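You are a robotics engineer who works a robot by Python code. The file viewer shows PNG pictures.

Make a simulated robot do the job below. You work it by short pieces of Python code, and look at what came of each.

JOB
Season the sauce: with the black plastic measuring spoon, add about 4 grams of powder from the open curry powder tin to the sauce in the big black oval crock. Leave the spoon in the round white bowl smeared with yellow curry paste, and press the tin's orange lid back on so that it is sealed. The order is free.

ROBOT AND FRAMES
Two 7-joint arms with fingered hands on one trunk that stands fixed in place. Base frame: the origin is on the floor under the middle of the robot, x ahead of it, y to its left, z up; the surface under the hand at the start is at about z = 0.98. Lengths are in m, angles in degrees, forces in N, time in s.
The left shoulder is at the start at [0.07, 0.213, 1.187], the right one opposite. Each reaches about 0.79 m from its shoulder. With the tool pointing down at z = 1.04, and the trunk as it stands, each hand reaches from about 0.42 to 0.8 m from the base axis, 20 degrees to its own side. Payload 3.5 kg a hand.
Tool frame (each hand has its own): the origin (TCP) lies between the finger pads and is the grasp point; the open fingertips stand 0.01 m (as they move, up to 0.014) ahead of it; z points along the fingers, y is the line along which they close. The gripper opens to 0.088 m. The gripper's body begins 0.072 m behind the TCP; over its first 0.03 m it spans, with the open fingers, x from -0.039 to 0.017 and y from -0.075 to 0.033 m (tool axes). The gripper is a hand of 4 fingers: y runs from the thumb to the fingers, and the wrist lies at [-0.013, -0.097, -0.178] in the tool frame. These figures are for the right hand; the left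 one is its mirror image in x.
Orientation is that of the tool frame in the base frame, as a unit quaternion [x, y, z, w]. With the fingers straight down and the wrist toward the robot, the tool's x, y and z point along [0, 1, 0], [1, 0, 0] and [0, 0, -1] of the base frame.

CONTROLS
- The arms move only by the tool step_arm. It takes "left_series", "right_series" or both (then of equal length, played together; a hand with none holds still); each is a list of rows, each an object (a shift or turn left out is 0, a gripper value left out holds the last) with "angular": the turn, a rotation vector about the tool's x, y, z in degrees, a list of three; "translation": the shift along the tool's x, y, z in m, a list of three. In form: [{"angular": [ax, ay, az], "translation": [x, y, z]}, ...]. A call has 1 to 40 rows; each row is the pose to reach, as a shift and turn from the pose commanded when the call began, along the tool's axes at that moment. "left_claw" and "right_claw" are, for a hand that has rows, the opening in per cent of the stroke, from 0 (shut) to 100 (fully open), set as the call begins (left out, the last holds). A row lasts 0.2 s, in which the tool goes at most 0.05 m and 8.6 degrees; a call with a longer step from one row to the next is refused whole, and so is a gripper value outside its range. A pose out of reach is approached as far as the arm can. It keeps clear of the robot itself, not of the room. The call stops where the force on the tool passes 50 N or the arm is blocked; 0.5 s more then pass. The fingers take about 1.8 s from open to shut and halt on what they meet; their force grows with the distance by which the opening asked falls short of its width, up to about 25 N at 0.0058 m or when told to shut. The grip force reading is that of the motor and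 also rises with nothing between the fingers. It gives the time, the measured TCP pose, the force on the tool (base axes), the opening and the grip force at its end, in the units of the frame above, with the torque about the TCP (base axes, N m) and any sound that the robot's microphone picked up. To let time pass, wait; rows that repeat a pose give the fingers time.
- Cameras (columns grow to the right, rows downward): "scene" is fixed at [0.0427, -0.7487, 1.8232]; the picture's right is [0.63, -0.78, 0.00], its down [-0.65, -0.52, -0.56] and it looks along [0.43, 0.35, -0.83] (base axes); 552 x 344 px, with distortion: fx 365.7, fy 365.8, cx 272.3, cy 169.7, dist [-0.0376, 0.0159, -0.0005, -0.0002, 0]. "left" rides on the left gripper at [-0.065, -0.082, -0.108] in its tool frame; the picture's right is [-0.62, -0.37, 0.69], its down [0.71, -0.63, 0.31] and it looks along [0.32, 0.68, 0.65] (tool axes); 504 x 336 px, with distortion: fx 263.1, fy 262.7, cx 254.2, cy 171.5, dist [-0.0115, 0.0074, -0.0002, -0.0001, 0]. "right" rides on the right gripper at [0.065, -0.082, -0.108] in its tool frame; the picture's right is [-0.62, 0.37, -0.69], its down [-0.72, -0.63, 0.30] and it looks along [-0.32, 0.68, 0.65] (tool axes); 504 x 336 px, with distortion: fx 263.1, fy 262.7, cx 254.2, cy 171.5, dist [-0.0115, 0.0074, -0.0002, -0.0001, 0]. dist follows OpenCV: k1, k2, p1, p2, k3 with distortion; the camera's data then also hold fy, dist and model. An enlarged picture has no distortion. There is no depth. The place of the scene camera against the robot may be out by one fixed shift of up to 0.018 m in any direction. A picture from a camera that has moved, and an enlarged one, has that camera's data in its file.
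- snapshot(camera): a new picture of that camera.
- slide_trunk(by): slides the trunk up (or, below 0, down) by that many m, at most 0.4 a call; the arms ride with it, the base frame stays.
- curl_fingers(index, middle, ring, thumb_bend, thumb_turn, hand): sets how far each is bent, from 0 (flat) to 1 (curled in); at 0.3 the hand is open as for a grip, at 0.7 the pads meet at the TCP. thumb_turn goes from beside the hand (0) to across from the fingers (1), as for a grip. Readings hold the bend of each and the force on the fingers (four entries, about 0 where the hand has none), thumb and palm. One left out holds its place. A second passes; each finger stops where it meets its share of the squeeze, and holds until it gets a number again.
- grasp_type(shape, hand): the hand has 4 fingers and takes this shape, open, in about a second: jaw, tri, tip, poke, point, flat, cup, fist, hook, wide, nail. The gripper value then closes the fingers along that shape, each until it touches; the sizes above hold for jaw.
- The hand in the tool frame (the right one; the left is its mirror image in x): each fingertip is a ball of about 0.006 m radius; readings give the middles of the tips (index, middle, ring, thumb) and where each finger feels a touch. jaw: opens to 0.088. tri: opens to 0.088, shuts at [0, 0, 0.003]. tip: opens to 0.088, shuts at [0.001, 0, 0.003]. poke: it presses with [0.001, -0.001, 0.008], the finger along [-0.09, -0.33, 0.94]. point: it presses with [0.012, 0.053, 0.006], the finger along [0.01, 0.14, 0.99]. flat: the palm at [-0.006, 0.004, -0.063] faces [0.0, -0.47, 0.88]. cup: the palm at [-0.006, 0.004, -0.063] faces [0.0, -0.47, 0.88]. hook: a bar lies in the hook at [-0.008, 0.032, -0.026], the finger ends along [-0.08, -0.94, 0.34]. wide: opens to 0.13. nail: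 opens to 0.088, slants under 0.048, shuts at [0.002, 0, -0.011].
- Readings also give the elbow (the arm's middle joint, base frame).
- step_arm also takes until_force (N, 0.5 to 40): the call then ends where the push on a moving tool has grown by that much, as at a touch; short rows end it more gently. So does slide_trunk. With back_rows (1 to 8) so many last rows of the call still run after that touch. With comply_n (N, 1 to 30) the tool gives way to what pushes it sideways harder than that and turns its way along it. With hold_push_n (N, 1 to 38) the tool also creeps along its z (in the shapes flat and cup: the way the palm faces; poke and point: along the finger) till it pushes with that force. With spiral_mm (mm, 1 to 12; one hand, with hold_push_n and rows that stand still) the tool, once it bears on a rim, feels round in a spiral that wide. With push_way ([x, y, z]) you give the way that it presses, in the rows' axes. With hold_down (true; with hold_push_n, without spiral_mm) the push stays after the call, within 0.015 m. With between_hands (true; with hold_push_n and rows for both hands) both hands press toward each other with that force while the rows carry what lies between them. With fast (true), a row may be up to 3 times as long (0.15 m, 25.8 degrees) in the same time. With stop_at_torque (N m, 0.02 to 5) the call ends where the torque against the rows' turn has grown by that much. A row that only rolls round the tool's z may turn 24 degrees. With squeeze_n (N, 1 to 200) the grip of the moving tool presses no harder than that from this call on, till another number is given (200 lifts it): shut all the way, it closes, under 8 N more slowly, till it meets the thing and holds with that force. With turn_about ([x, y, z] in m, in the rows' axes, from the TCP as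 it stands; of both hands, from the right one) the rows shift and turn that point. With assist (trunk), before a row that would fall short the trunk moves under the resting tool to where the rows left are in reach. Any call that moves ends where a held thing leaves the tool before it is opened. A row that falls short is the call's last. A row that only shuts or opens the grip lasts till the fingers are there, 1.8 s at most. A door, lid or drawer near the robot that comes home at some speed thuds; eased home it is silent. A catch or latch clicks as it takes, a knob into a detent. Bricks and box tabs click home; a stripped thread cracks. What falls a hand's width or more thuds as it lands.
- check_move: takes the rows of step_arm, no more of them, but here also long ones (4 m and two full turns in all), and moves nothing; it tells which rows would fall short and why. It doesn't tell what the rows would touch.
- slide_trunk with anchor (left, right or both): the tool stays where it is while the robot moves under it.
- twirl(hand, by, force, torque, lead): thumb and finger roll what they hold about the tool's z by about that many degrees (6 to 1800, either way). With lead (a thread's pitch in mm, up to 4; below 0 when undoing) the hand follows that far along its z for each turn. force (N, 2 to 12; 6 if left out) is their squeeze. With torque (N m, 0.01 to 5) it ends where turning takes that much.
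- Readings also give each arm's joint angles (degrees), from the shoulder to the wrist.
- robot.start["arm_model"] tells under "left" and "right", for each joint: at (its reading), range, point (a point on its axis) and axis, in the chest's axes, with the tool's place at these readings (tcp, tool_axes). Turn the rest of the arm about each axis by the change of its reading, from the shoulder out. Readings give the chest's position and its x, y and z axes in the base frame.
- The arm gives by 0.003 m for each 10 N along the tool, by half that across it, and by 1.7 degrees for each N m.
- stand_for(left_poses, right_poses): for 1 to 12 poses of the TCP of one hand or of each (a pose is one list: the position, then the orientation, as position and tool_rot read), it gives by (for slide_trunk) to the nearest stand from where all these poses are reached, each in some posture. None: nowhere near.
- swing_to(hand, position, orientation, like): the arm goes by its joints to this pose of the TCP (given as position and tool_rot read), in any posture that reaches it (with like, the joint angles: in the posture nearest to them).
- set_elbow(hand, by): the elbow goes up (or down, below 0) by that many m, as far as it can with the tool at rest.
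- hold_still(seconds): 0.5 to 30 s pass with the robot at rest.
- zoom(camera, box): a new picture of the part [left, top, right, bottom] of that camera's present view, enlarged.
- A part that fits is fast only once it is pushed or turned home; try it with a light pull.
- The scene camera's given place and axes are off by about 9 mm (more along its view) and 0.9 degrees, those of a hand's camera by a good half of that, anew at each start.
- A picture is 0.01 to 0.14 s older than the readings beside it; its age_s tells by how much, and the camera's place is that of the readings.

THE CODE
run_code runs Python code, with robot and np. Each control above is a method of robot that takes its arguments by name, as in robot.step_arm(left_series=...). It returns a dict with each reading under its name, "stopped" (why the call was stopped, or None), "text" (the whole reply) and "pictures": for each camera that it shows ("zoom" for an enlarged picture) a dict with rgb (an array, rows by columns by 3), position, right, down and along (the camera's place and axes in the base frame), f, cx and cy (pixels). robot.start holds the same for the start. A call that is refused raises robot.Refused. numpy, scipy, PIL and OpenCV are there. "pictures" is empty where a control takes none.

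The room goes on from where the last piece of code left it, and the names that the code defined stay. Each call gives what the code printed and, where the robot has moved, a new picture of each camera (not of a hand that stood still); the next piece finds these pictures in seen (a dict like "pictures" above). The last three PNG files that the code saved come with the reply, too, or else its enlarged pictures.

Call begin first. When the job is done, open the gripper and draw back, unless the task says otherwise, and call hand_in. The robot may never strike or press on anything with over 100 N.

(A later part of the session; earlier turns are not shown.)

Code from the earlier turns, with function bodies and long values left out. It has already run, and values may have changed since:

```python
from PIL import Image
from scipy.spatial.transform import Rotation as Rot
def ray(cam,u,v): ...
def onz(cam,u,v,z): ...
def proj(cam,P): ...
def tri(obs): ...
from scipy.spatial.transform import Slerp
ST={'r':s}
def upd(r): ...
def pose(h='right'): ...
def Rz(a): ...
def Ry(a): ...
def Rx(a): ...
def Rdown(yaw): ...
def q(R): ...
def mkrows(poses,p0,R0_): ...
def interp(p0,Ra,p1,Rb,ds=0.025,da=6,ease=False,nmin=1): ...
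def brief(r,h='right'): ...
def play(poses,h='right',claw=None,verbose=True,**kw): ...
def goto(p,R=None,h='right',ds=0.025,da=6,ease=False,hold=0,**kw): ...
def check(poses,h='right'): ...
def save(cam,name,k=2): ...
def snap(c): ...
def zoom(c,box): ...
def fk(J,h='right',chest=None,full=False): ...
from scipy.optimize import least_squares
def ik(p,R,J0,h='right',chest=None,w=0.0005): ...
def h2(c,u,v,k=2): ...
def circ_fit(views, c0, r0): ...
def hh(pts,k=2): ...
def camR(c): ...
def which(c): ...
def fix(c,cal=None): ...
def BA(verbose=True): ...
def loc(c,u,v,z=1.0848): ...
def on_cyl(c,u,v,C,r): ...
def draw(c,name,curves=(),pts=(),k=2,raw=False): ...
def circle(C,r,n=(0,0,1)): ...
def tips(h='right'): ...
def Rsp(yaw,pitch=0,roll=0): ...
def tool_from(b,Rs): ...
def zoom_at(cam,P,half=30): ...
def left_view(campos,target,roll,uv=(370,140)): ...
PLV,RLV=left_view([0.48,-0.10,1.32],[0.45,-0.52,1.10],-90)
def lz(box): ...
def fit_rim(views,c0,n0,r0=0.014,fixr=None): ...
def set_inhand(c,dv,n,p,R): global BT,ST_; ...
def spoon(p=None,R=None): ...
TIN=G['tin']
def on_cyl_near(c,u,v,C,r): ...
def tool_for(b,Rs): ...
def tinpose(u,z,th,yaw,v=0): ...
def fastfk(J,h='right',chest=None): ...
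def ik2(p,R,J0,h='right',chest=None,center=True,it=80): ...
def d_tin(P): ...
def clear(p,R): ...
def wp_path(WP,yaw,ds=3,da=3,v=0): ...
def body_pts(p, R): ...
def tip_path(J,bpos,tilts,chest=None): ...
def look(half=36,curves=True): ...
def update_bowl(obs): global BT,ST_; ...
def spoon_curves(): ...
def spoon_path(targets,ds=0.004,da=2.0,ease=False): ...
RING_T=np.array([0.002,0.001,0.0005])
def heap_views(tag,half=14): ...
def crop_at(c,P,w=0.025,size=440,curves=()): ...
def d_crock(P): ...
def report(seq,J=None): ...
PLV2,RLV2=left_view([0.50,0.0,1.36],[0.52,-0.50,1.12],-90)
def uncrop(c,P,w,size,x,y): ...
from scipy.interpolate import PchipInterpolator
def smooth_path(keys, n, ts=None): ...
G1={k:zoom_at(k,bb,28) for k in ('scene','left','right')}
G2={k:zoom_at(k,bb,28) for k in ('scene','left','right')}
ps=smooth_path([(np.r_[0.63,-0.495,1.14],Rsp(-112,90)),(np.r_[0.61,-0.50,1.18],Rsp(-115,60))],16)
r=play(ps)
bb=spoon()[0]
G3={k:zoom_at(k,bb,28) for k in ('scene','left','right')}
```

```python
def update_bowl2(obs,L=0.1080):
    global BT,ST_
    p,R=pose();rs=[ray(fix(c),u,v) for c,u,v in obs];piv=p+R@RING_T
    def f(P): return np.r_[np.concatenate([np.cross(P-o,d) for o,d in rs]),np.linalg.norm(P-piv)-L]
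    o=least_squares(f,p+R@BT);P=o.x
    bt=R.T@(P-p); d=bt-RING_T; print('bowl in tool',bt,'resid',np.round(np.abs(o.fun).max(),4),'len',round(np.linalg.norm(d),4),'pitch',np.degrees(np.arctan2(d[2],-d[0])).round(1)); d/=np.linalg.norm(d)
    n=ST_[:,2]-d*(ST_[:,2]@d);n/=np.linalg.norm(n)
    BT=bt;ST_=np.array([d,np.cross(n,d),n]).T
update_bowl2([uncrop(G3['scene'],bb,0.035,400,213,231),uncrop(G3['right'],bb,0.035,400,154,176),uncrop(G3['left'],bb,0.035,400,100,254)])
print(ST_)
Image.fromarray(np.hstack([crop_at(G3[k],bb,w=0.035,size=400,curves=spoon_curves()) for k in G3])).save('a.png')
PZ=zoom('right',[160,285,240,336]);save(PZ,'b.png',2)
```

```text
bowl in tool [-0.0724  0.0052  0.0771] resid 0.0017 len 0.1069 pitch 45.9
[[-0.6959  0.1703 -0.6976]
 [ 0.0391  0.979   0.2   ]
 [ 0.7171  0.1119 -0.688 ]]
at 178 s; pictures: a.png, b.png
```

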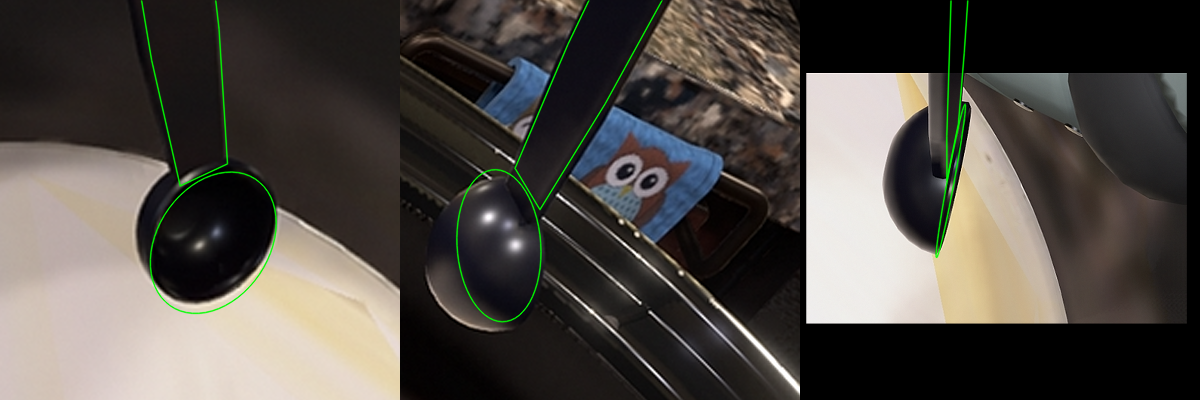

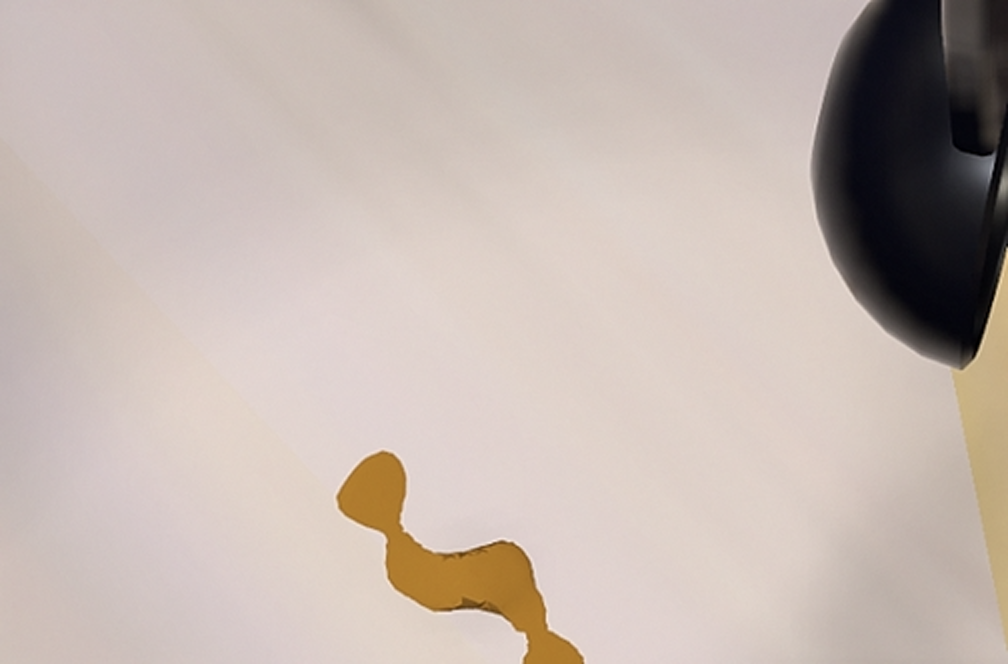

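```python
BS=np.array([(0.0135*np.cos(a)*np.cos(b),0.0135*np.sin(a)*np.cos(b),-0.0138*np.sin(b)) for a in np.linspace(0,2*np.pi,24) for b in np.linspace(0,np.pi/2,8)])
WP=[(-6,130,65),(-8,60,72),(-10,2,74),(2,1.5,63),(12,1.5,56),(19,2,51),(18,20,39),(16,40,23),(13,60,6),(4,80,0)]
for yaw in (-110,-125,-140):
    print(yaw,check([tinpose(*w,yaw) for w in WP])[:250].replace('\n',' '))
    J=np.array(ST['r']['right_joint angles'])
    for w in (WP[0],WP[2],WP[5],WP[-1]):
        J,e,a,m,el=ik2(*tinpose(*w,yaw),J); print('   ',np.round(J),round(m),round(e,3),clear(*tinpose(*w,yaw)).round(1))
```

```text
-110 right hand would fall short: row 8, 9, 10 (row 8: joint 4 at its end (1 is at the shoulder); short by 0.016 m and 12.0 degrees; the last pose is in reach with the trunk moved by -0.55 m; with assist the robot looks for a place from which the rows are
    [162.  12. -96. 118. -71. -20. -10.] 8 0.0 [ 91.7  69.8 131.9 161.4]
    [157.  35. -89. 116. -71. -10. -22.] 13 0.0 [ 6.7 11.4  4.  39.4]
    [149.  22. -84. 132. -62.  10. -38.] 12 0.0 [ 7.1  7.7  3.9 24. ]
    [131.  -5. -12. 144.  62.  42.  47.] 0 0.068 [25.  28.5 81.7 61.1]
-125 right hand would fall short: row 9 (row 9: the arm would meet the robot's body; short by 0.012 m and 14.0 degrees; another posture of the arm reaches the last pose; with assist the robot looks for a place from which the rows are in reach) right finge
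    [156.   5. -96. 123. -66. -11.   1.] 14 0.0 [ 91.7  69.8 131.9 161.4]
    [154.  30. -88. 125. -67.   3. -13.] 16 0.0 [ 6.7 11.4  4.  39.4]
    [143.  14. -79. 136. -54.  20. -17.] 8 0.0 [ 7.1  7.7  3.9 24. ]
    [135.  -1.  -8. 140.  58.  19.  35.] 4 0.0 [25.  28.5 81.7 61.1]
-140 right hand would fall short: row 10 (row 10: the arm would meet the robot's body; short by 0.012 m and 6.0 degrees; another posture of the arm reaches the last pose; with assist the robot looks for a place from which the rows are in reach) right fing
    [149.  -2. -95. 127. -60.  -5.  17.] 17 0.0 [ 91.7  69.8 131.9 161.4]
    [149.  23. -85. 131. -62.  15.  -0.] 13 0.0 [ 6.7 11.4  4.  39.4]
    [136.   5. -74. 136. -42.  24.  10.] 8 0.0 [ 7.1  7.7  3.9 24. ]
    [133.   0. -10. 124.  57.   0.  29.] 20 0.0 [25.  28.5 81.7 61.1]
at 178 s; pictures: scene
```

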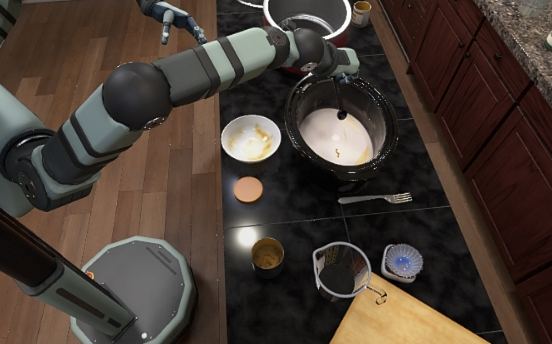

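```python
def d_bowl(P): return np.hypot(abs(np.hypot(P[0]-0.5064,P[1]+0.3025)-0.083),max(P[2]-1.036,0))
for yaw in (-148,-155,-162):
    WPc=[(-6,130,65),(-8,60,72),(-10,2,74),(2,1.5,63),(12,1.5,56),(19,2,51),(18,20,39),(17,30,31),(16,40,23),(15,50,15),(13,60,8),(8,72,3),(4,85,0),(0,120,0),(0,160,0)]
    ps=[tinpose(*w,yaw) for w in WPc]
    print(yaw,check(ps)[:250].replace('\n',' '))
    print('  crock',min(d_crock(c)-rad for x in ps for c,rad in body_pts(*x)),'bowl',min(d_bowl(c)-rad for x in ps for c,rad in body_pts(*x)))
```

```text
-148 every row is in reach right fingertips at the last pose, as now bent (base frame): [[0.366, -0.508, 1.157], [0.352, -0.502, 1.167], [0.345, -0.506, 1.179], [0.351, -0.488, 1.157]]
  crock 0.06278563567582136 bowl 0.03777387198029235
-155 every row is in reach right fingertips at the last pose, as now bent (base frame): [[0.371, -0.52, 1.158], [0.358, -0.513, 1.168], [0.35, -0.516, 1.179], [0.359, -0.498, 1.157]]
  crock 0.047120521676156865 bowl 0.03670719563688701
-162 every row is in reach right fingertips at the last pose, as now bent (base frame): [[0.374, -0.533, 1.158], [0.362, -0.524, 1.168], [0.354, -0.526, 1.179], [0.365, -0.51, 1.157]]
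  crock 0.02424942907670745 bowl 0.03991992212774395
at 178 s; pictures: scene
```

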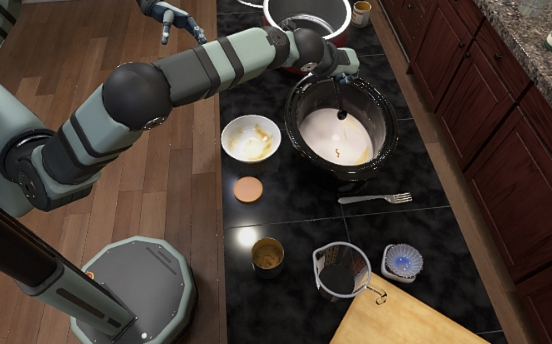

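```python
YAW=-150
e=Rz(YAW)
ps=smooth_path([(np.r_[0.45,-0.53,1.19],Rsp(-132,65)),(np.r_[TIN[:2],1.13]-e[:,0]*0.006,Rsp(YAW,70)),(np.r_[TIN[:2],1.075]-e[:,0]*0.008,Rsp(YAW,72))],30)
print(check(ps)[:200])
pl,Rl=pose('left'); pls=interp(pl,Rl,PLV,RLV,nmin=30,ease=True)
p,R=pose()
r=upd(robot.step_arm(right_series=mkrows(ps,p,R),left_series=mkrows(pls,pl,Rl))); brief(r); print(r['right_finger forces'],r['right_touch'],r['right_fingertips'])
def three(name='a.png',w=0.035,curves=True):
    global bb,GV
    bb=spoon()[0]
    GV={k:zoom_at(k,bb,28) for k in ('scene','left','right')}
    Image.fromarray(np.hstack([crop_at(GV[k],bb,w=w,size=400,curves=spoon_curves() if curves else ()) for k in GV])).save(name)
three()
save(zoom('right',[150,130,380,336]),'c.png',2)
```

```text
every row is in reach
right fingertips at the last pose, as now bent (base frame): [[0.312, -0.543, 1.176], [0.295, -0.539, 1.171], [0.283, -0.545, 1.167], [0.3, -0.522, 1.174]]
t 184.8 stop None pos [0.2994, -0.5324, 1.1759] q [0.961, 0.157, 0.226, -0.024] F [0.1, 0.4, -0.2] w 0.0094 gf 14.9 J [152.3, 4.5, -88.3, 133.4, -51.7, 6.9, 19.0] chestz 1.2562
[11.9, 0.0, 0.0, 0.0, 11.9, 0.0] [[0.005, 0.0102, 0.0027], None, None, [0.0018, -0.0073, 0.0016]] [[0.0061, 0.0131, 0.0033], [-0.0092, 0.0036, 0.0017], [-0.0225, 0.0058, -0.0009], [0.0015, -0.0114, 0.0025]]
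at 185 s; pictures: scene, right, left, a.png, c.png
```

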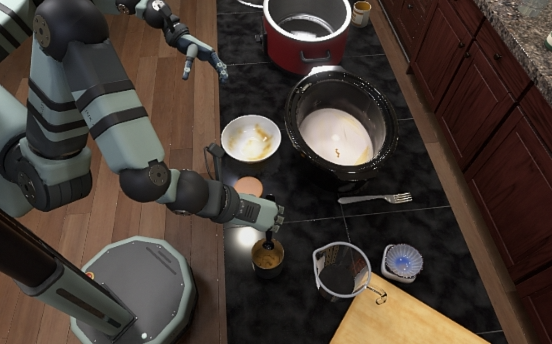

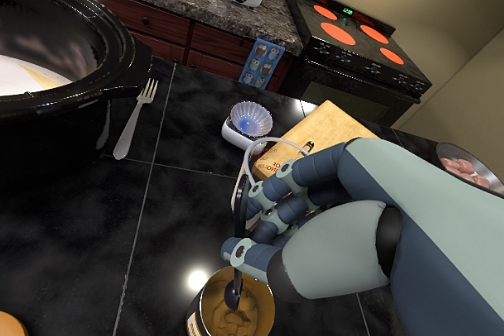

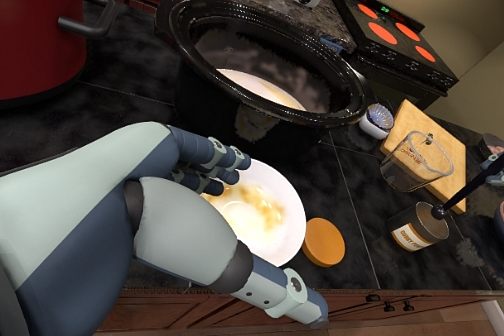

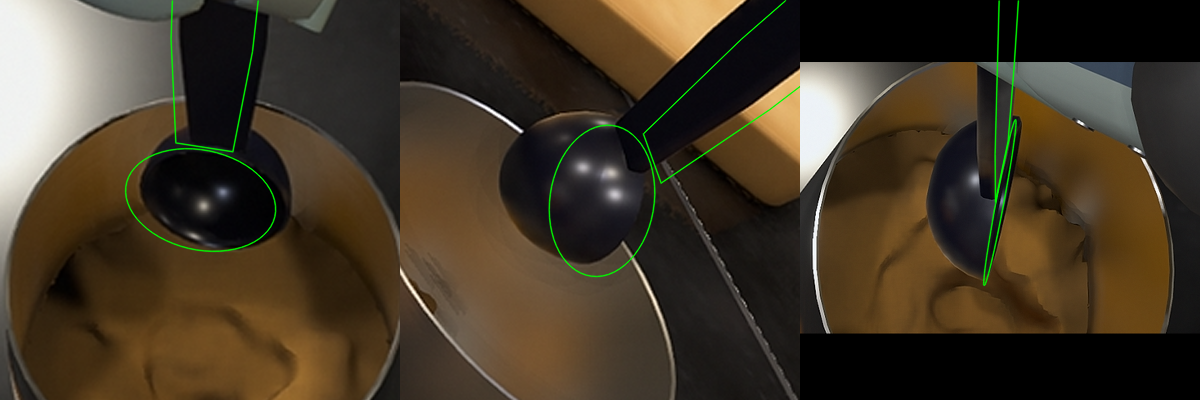

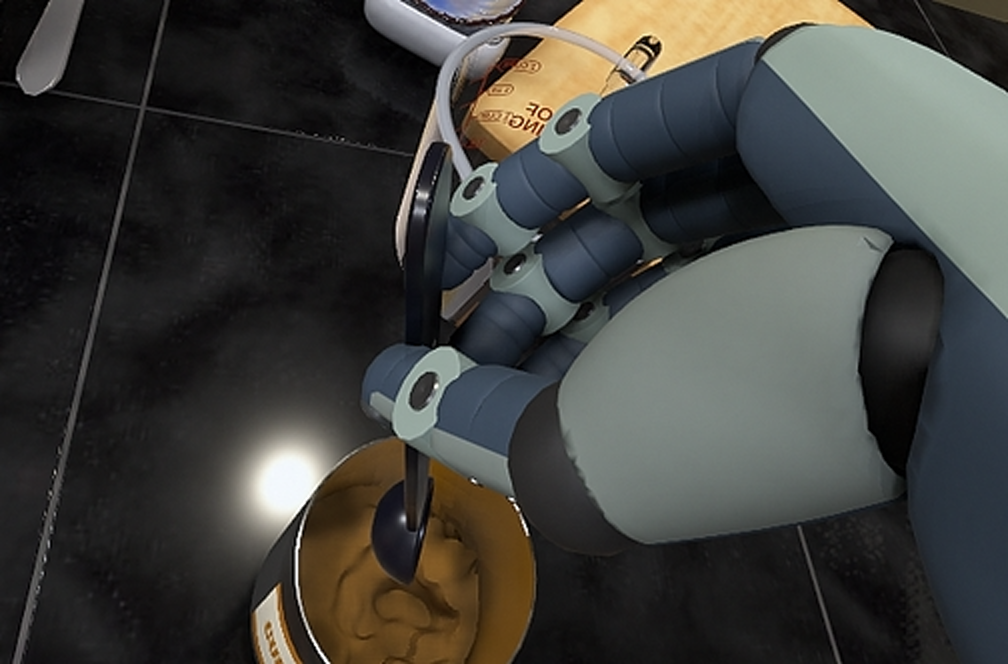

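```python
update_bowl2([uncrop(GV['scene'],bb,0.035,400,215,198),uncrop(GV['left'],bb,0.035,400,190,189),uncrop(GV['right'],bb,0.035,400,202,198)])
save(zoom('right',[190,275,282,336]),'c.png',2)
b,Rs=spoon();cur=Rz(YAW).T@(b-np.r_[TIN[:2],1.0])*1000;print(cur)
ws,ps=wp_path([(cur[0],cur[2],72),(-9,40,73),(-9,20,73)],YAW,ds=5,da=2)
ws2,ps2=wp_path([(-9,20,73),(-9,2.5,73)],YAW,ds=2.5,da=2)
print(np.array([clear(*x) for x in ps+ps2]).min(0))
r=play(ps+ps2+[ps2[-1]],until_force=3); print(r['right_finger forces'],r['right_touch'])
three()
```

```text
bowl in tool [-0.0722  0.0069  0.0783] resid 0.0012 len 0.1077 pitch 46.4
[-6.4898 -0.3835 73.9631]
[ 6.8129 12.4601  4.5158 40.2204]
t 189.1 stop None pos [0.3033, -0.5333, 1.1052] q [0.961, 0.15, 0.23, -0.033] F [0.8, -0.4, 0.4] w 0.0094 gf 15.4 J [147.0, 15.7, -81.0, 134.5, -51.6, 20.1, 14.4] chestz 1.2557
[12.0, 0.0, 0.0, 0.0, 12.1, 0.1] [[0.0053, 0.0103, 0.0031], None, None, [0.0017, -0.0071, 0.0028]]
at 189 s; pictures: scene, right, c.png, a.png
```

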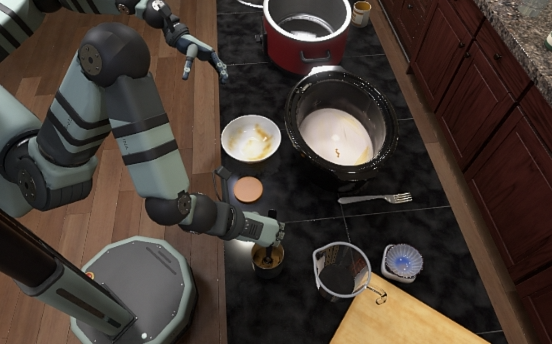

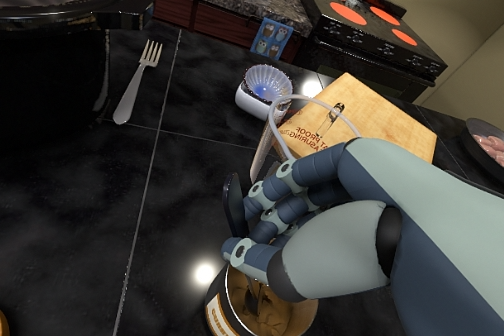

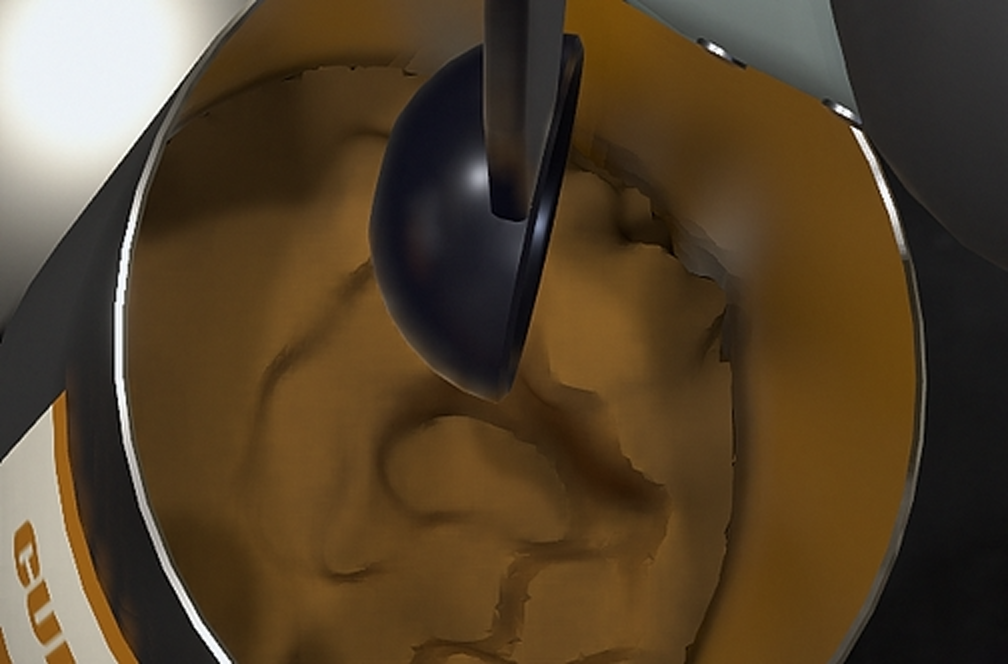

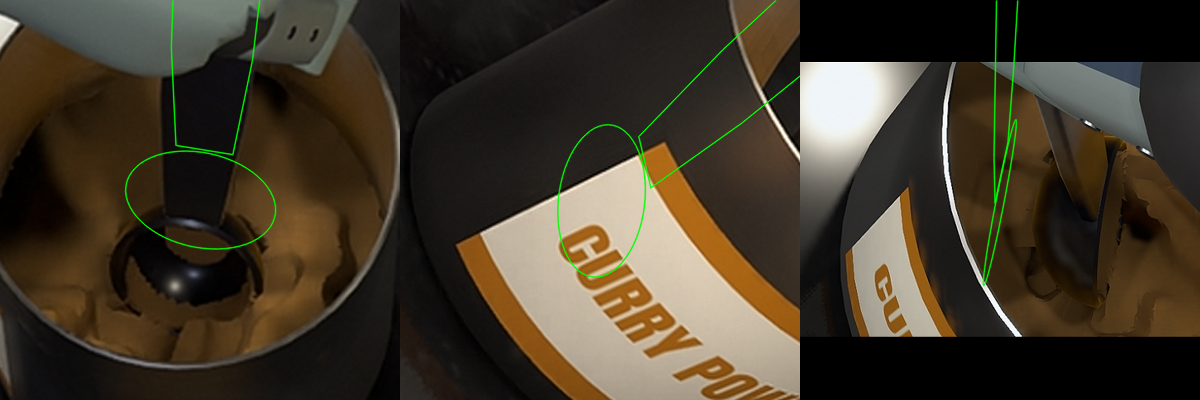

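```python
update_bowl2([uncrop(GV['scene'],bb,0.035,400,187,272),uncrop(GV['right'],bb,0.035,400,308,223)])
def state():
    b,Rs=spoon();cur=Rz(YAW).T@(b-np.r_[TIN[:2],1.0])*1000
    th=np.degrees(np.arcsin(-Rs[2,0]));print('uvz',cur.round(1),'pitch',th.round(1),'yaw',np.degrees(np.arctan2(Rs[1,0],Rs[0,0])).round(1),'clear',clear(*pose()).round(1));return cur,th
cur,th=state()
Image.fromarray(np.hstack([crop_at(GV[k],bb,w=0.035,size=400,curves=spoon_curves()) for k in GV])).save('a.png')
H1=zoom_at('left',pose()[0]-[0,0,0.02],32); draw(H1,'b.png',spoon_curves()+[circle(TIN,TIN[3])])
print(ST['r']['right_finger forces'])
```

```text
bowl in tool [-0.0838  0.0104  0.0645] resid 0.0013 len 0.1074 pitch 36.7
uvz [6.  0.2 9.9] pitch 63.1 yaw -150.5 clear [13.7 19.9 11.8 39.7]
[12.0, 0.0, 0.0, 0.0, 12.1, 0.1]
at 192 s; pictures: a.png, b.png
```

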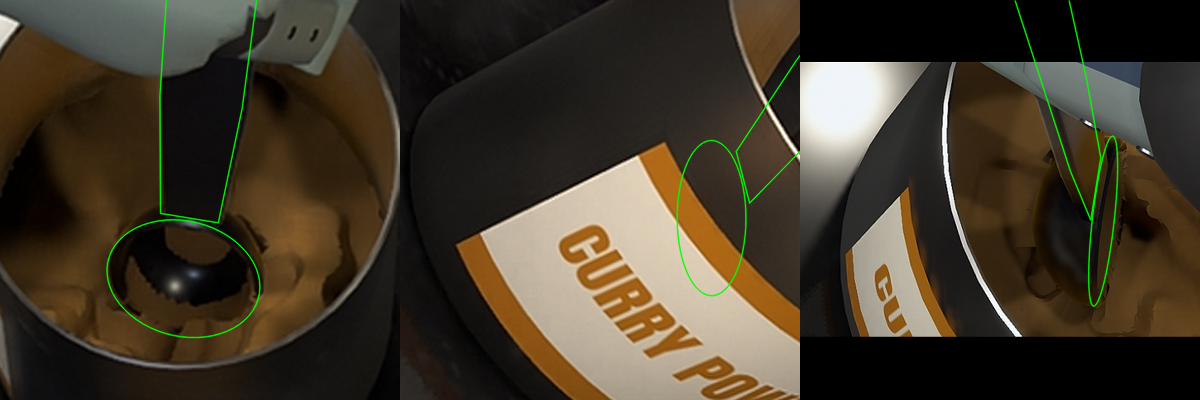

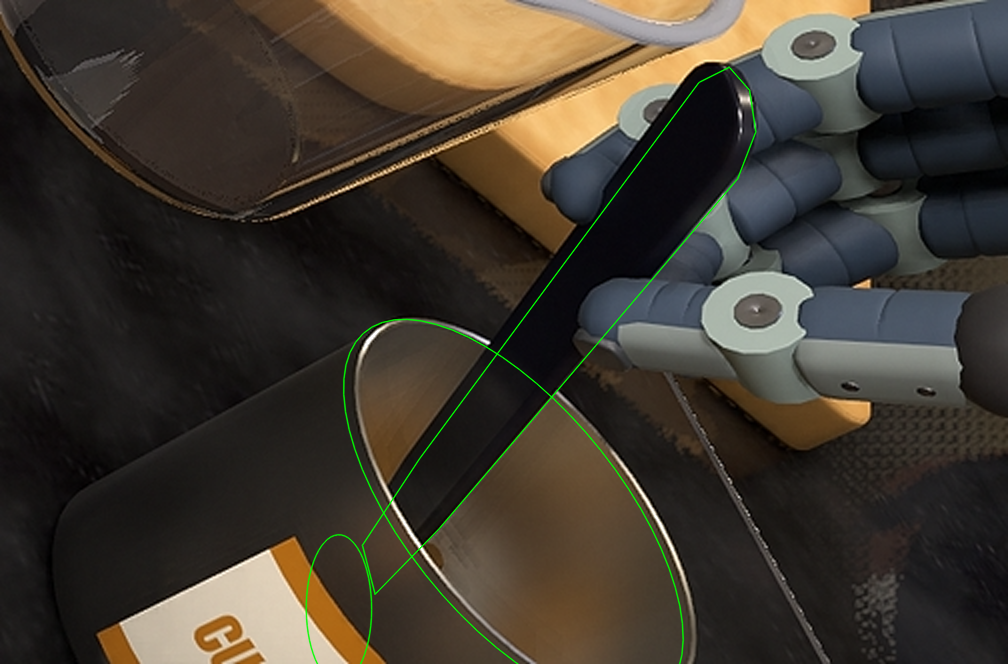

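```python
ws,ps=wp_path([(cur[0],cur[2],th),(8,1.5,61),(14,1.5,55),(20,2,50)],YAW,ds=1.6,da=1.3)
print(np.array([clear(*x) for x in ps]).min(0),len(ps))
r=play(ps+[ps[-1]],until_force=3); print(r['right_finger forces'],r['right_touch'])
three()
H2=zoom_at('left',pose()[0]-[0,0,0.02],32); draw(H2,'b.png',spoon_curves()+[circle(TIN,TIN[3])])
H2s=zoom_at('scene',TIN[:3],28); draw(H2s,'c.png',spoon_curves()+[circle(TIN,TIN[3])])
```

```text
[ 6.5881  6.5224  3.4189 21.6712] 15
t 198.7 stop None pos [0.3086, -0.5289, 1.0848] q [0.978, 0.165, 0.126, 0.008] F [-0.1, 0.4, -1.1] w 0.0084 gf 14.3 J [136.7, 5.9, -74.4, 135.3, -41.6, 23.4, 22.9] chestz 1.2557
[11.7, 0.0, 0.0, 0.0, 11.9, 0.1] [[0.0043, 0.0097, 0.0033], None, None, [0.0016, -0.0066, 0.0028]]
at 200 s; pictures: scene, right, a.png, b.png, c.png
```

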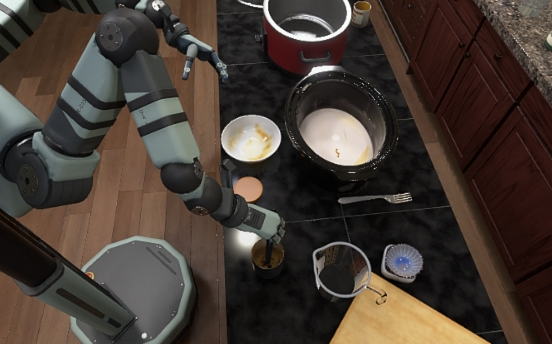

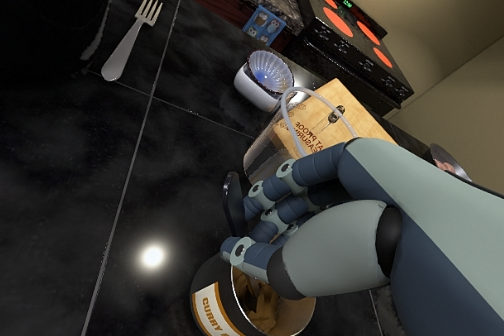

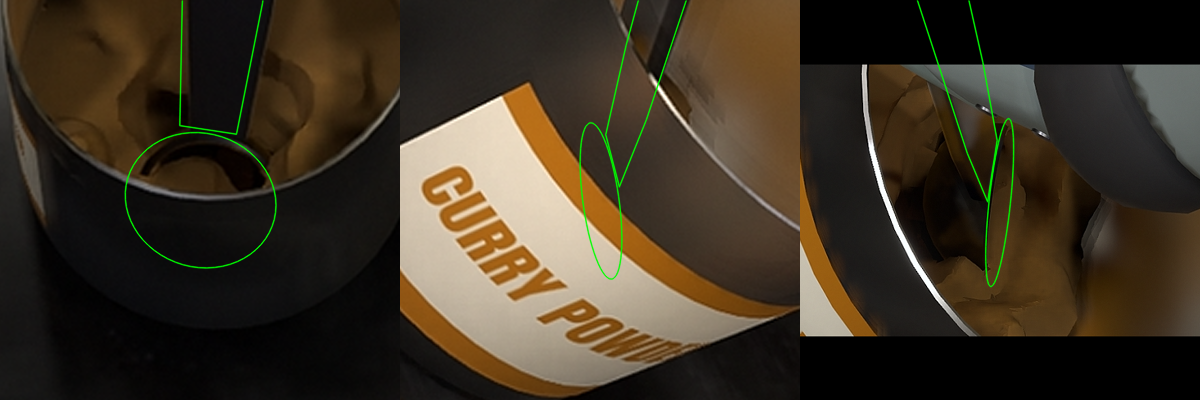

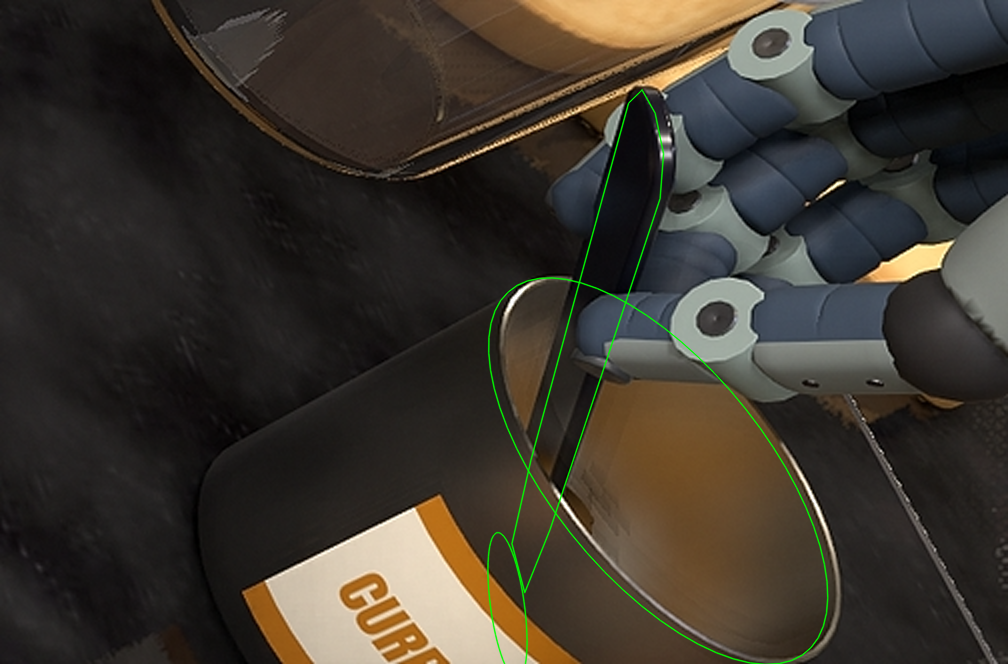

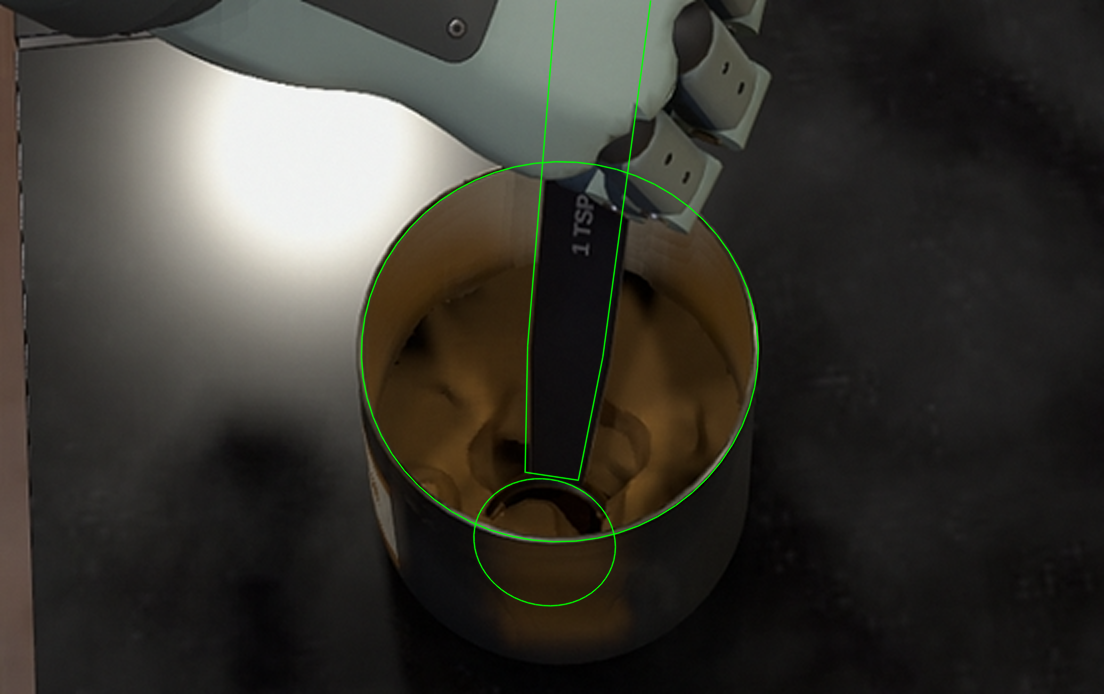

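```python
cur,th=state()
ws,ps=wp_path([(cur[0],cur[2],th),(18,20,39),(16,40,24),(13,60,8),(4,82,0),(0,100,-1)],YAW,ds=3,da=2.2)
print(np.array([clear(*x) for x in ps]).min(0),len(ps),check(ps)[:100])
r=play(ps+[ps[-1]]); print(r['right_finger forces'],r['right_touch'])
three(w=0.025)
Image.fromarray(np.hstack([crop_at(GV[k],bb,w=0.025,size=400) for k in GV])).save('b.png')
```

```text
uvz [19.6  0.1  2.5] pitch 50.0 yaw -149.4 clear [ 6.6  7.   4.4 22.3]
[ 5.0912  6.6744  7.3292 23.6325] 36 every row is in reach
right fingertips at the last pose, as now bent (base frame): [[0.368, -0.513, 
t 211.3 stop None pos [0.3603, -0.5012, 1.1007] q [0.93, 0.173, -0.284, 0.157] F [0.8, -1.1, -0.6] w 0.0084 gf 14.6 J [132.9, -11.1, -28.7, 118.3, 32.2, -13.8, 34.2] chestz 1.2566
[11.1, 0.1, 0.0, 0.0, 11.2, 0.1] [[0.0033, 0.0114, 0.0028], None, None, [-0.0006, -0.0057, 0.0022]]
at 211 s; pictures: scene, right, a.png, b.png
```

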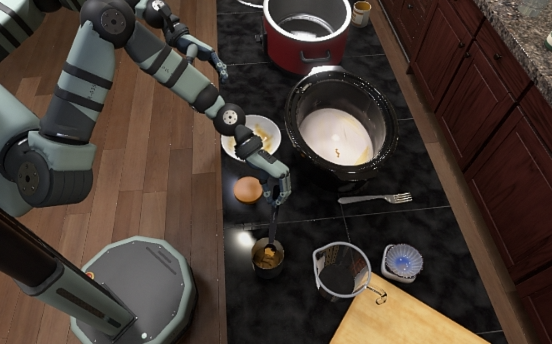

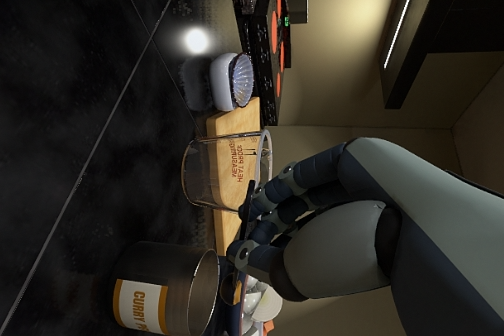

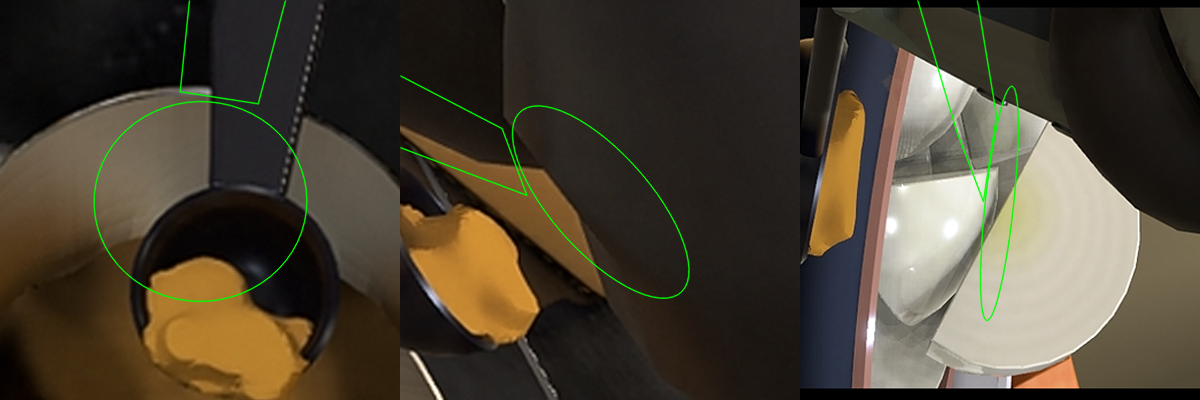

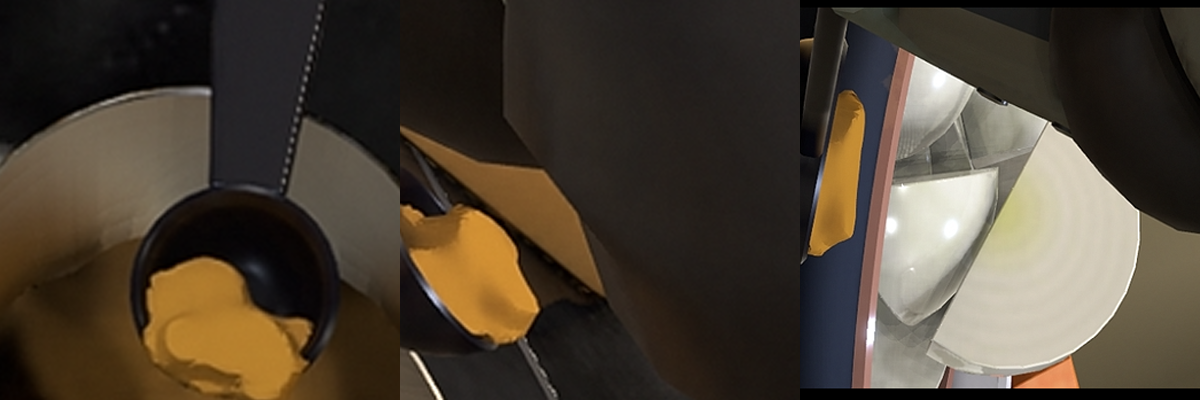

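```python
update_bowl2([uncrop(GV['scene'],bb,0.025,400,235,291),uncrop(GV['right'],bb,0.025,400,14,150)])
cur,th=state()
three(w=0.022)
Image.fromarray(np.hstack([crop_at(GV[k],bb,w=0.022,size=440) for k in GV])).save('b.png')
print(ST['r']['right_fingertips'],ST['r']['right_touch'])
save(zoom('right',[150,130,380,336]),'c.png',2)
```

```text
bowl in tool [-0.0684  0.0092  0.0844] resid 0.0018 len 0.1098 pitch 50.0
uvz [-0.3  4.6 75.7] pitch 12.4 yaw -148.3 clear [27.4 25.3 77.4 74.6]
[[0.0036, 0.0137, 0.0034], [-0.0092, 0.0036, 0.0017], [-0.0225, 0.0058, -0.0009], [-0.0017, -0.0095, 0.0023]] [[0.0033, 0.0114, 0.0028], None, None, [-0.0006, -0.0057, 0.0022]]
at 211 s; pictures: a.png, b.png, c.png
```

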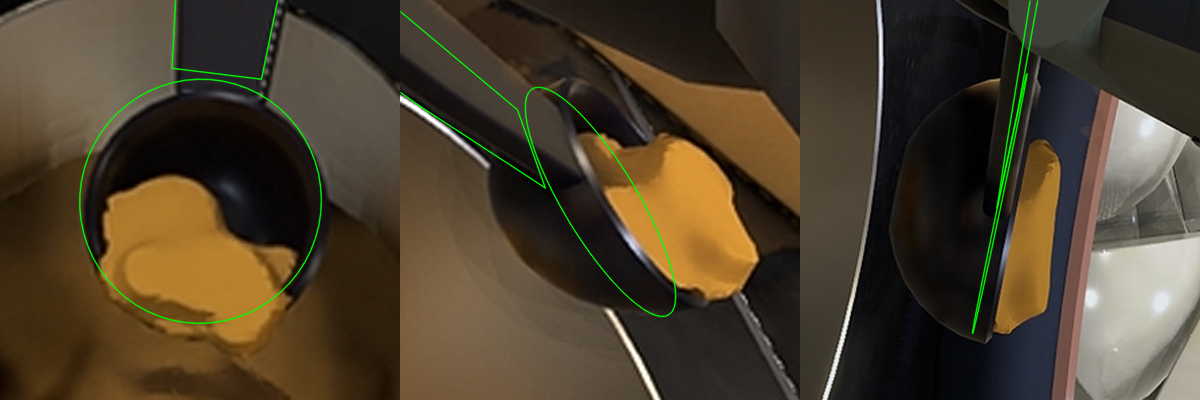

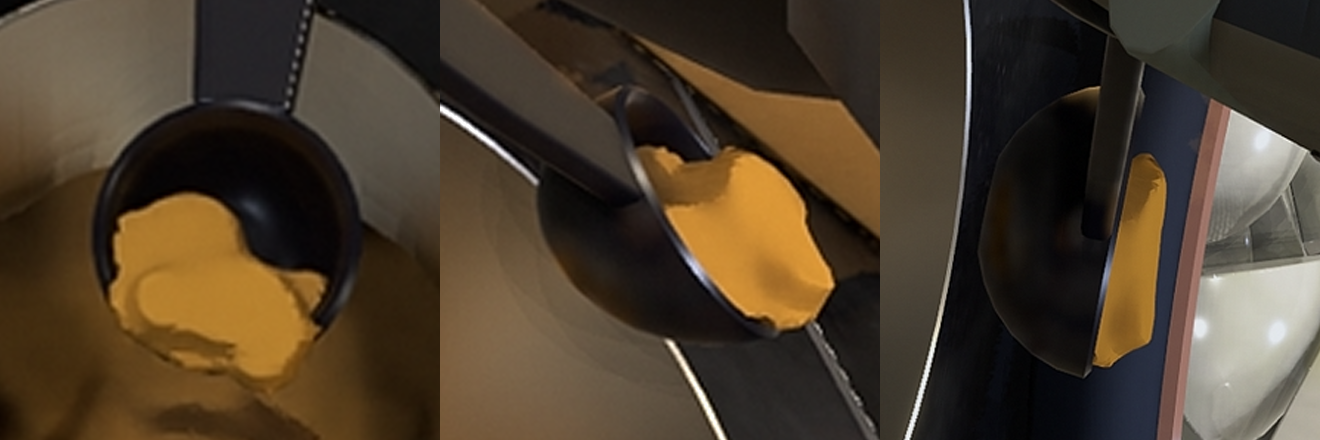

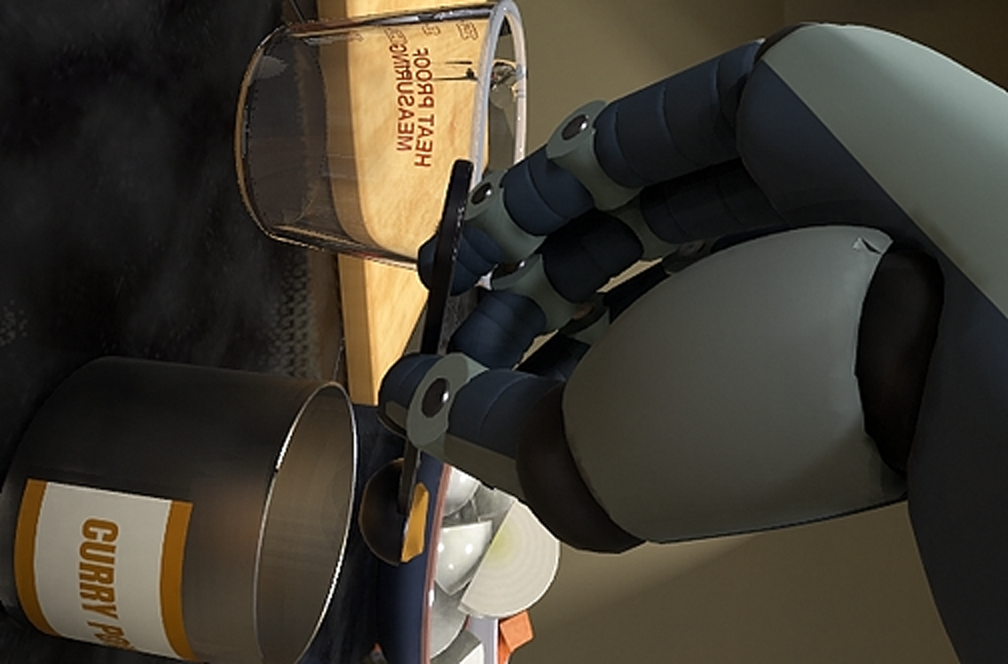

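```python
c,n,rr,e=fit_rim([(GV['scene'],[uncrop(GV['scene'],bb,0.022,440,x,y)[1:] for x,y in [(92,235),(110,165),(160,115),(230,97),(310,128),(355,195),(358,260),(330,320),(110,300),(160,355)]]),
 (GV['left'],[uncrop(GV['left'],bb,0.022,440,x-440,y)[1:] for x,y in [(615,100),(635,86),(680,110),(715,148),(628,160),(665,230),(710,290),(765,333)]]),
 (GV['right'],[uncrop(GV['right'],bb,0.022,440,x-880,y)[1:] for x,y in [(1143,95),(1125,190),(1105,290),(1092,372)]])],spoon()[0],spoon()[1][:,2],r0=0.0133)
print(c,n,rr,e,spoon())
HV2=dict(GV);HV2_bb=bb.copy()
keys=[(np.r_[TIN[:2],1.12],Rsp(-148,0)),(np.r_[0.30,-0.56,1.17],Rsp(-135,-3)),(np.r_[0.45,-0.54,1.195],Rsp(-108,-4)),(np.r_[0.625,-0.505,1.19],Rsp(-85,-4))]
keys2=[(np.r_[0.63,-0.495,z],Rsp(y,th)) for z,y,th in ((1.155,-100,25),(1.125,-120,55),(1.115,-132,85),(1.12,-135,120))]
report(keys+keys2)
ps=smooth_path(keys,38);print(check(ps)[:300])
print(check([tool_for(*k) for k in keys+keys2])[:300])
```

```text
[ 0.2694 -0.5603  1.0777] [-0.2237 -0.1365  0.9651] 0.01362555648552667 1.9766631876667504 (array([ 0.2709, -0.5582,  1.0757]), array([[-0.8304,  0.5254, -0.1855],
       [-0.5138, -0.8509, -0.1096],
       [-0.2154,  0.0043,  0.9765]]))
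[ 0.268 -0.554  1.12 ] tilt 0 [132.  -3. -14. 111.  58. -18.  20.] m20 e0 a0.0 crock 0.064 left 0.114 wrist [ 0.42 -0.33  1.22]
[ 0.3  -0.56  1.17] tilt 3 [142.  -4. -10. 119.  61.  -8.  12.] m19 e0 a0.0 crock 0.089 left 0.110 wrist [ 0.4  -0.3   1.26]
[ 0.45  -0.54   1.195] tilt 4 [146.  -1.   1. 114.  60.   9.  -5.] m22 e0 a0.0 crock 0.052 left 0.074 wrist [ 0.42 -0.27  1.28]
[ 0.625 -0.505  1.19 ] tilt 4 [139.  11.  12.  96.  50.  23. -34.] m31 e0 a0.0 crock 0.045 left 0.034 wrist [ 0.49 -0.27  1.28]
[ 0.63  -0.495  1.155] tilt 25 [136.  15.  14.  71.  47.  -9. -28.] m34 e0 a0.0 crock 0.069 left 0.094 wrist [ 0.55 -0.3   1.35]
[ 0.63  -0.495  1.125] tilt 55 [133.  22.  12.  55.  40. -27.  -8.] m37 e0 a0.0 crock 0.102 left 0.194 wrist [ 0.56 -0.39  1.38]
[ 0.63  -0.495  1.115] tilt 85 [143.  48.  24.  67.  38. -15.   1.] m27 e0 a0.0 crock 0.113 left 0.259 wrist [ 0.49 -0.48  1.37]
[ 0.63  -0.495  1.12 ] tilt 120 [127.  85.  60.  80.  29.  -7.  -5.] m43 e0 a0.0 crock 0.060 left 0.307 wrist [ 0.4  -0.57  1.28]
every row is in reach
right fingertips at the last pose, as now bent (base frame): [[0.628, -0.397, 1.18], [0.616, -0.403, 1.189], [0.616, -0.41, 1.202], [0.604, -0.4, 1.18]]
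every row is in reach
right fingertips at the last pose, as now bent (base frame): [[0.601, -0.543, 1.212], [0.589, -0.537, 1.202], [0.583, -0.541, 1.19], [0.584, -0.525, 1.211]]
at 211 s; pictures: scene
```

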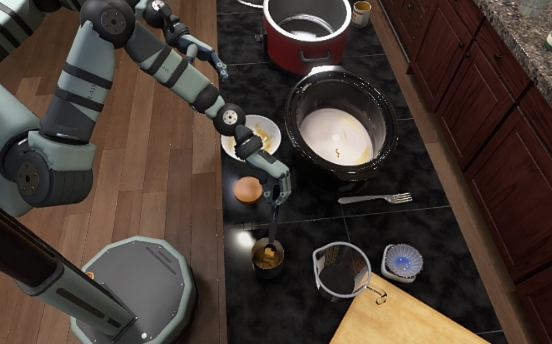

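```python
ps=smooth_path([(np.r_[TIN[:2],1.11],Rsp(-148,-2))],12)
pl,Rl=pose('left'); pls=interp(pl,Rl,PLV2+[0,0.02,0.0],RLV2,nmin=12,ease=True)
p,R=pose()
r=upd(robot.step_arm(right_series=mkrows(ps,p,R),left_series=mkrows(pls,pl,Rl))); brief(r); print(r['right_finger forces'],r['right_touch'])
bb=spoon()[0];m1=np.hstack([crop_at(zoom_at(k,bb,28),bb,w=0.03,size=400,curves=spoon_curves()) for k in ('scene','right')])
Image.fromarray(m1).save('b.png')
if min(r['right_finger forces'][0],r['right_finger forces'][4])>7 and not r['stopped']:
    ps=smooth_path([(np.r_[0.30,-0.56,1.165],Rsp(-135,-4)),(np.r_[0.45,-0.54,1.195],Rsp(-108,-5)),(np.r_[0.625,-0.505,1.19],Rsp(-85,-5))],30)
    r=play(ps); print(r['right_finger forces'],r['right_touch'])
    three(w=0.03)
```

```text
t 214.9 stop None pos [0.3581, -0.4967, 1.1054] q [0.882, 0.172, -0.393, 0.197] F [1.1, 0.9, 0.2] w 0.0083 gf 15.1 J [126.5, -11.6, -23.3, 112.7, 46.4, -20.2, 26.0] chestz 1.2578
[11.2, 0.0, 0.0, 0.0, 11.3, 0.0] [[0.0033, 0.01, 0.0028], None, None, [-0.0009, -0.0054, 0.0034]]
t 221.2 stop None pos [0.6137, -0.3962, 1.1832] q [0.651, 0.602, -0.247, 0.392] F [0.0, -0.4, -0.4] w 0.0091 gf 14.9 J [139.1, -6.7, -8.0, 99.4, 33.9, 16.0, -20.0] chestz 1.2583
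[11.9, 0.0, 0.1, 0.0, 11.8, 0.0] [[0.0032, 0.0112, 0.0024], None, None, [0.0, -0.0057, 0.0016]]
at 221 s; pictures: scene, right, left, b.png, a.png
```

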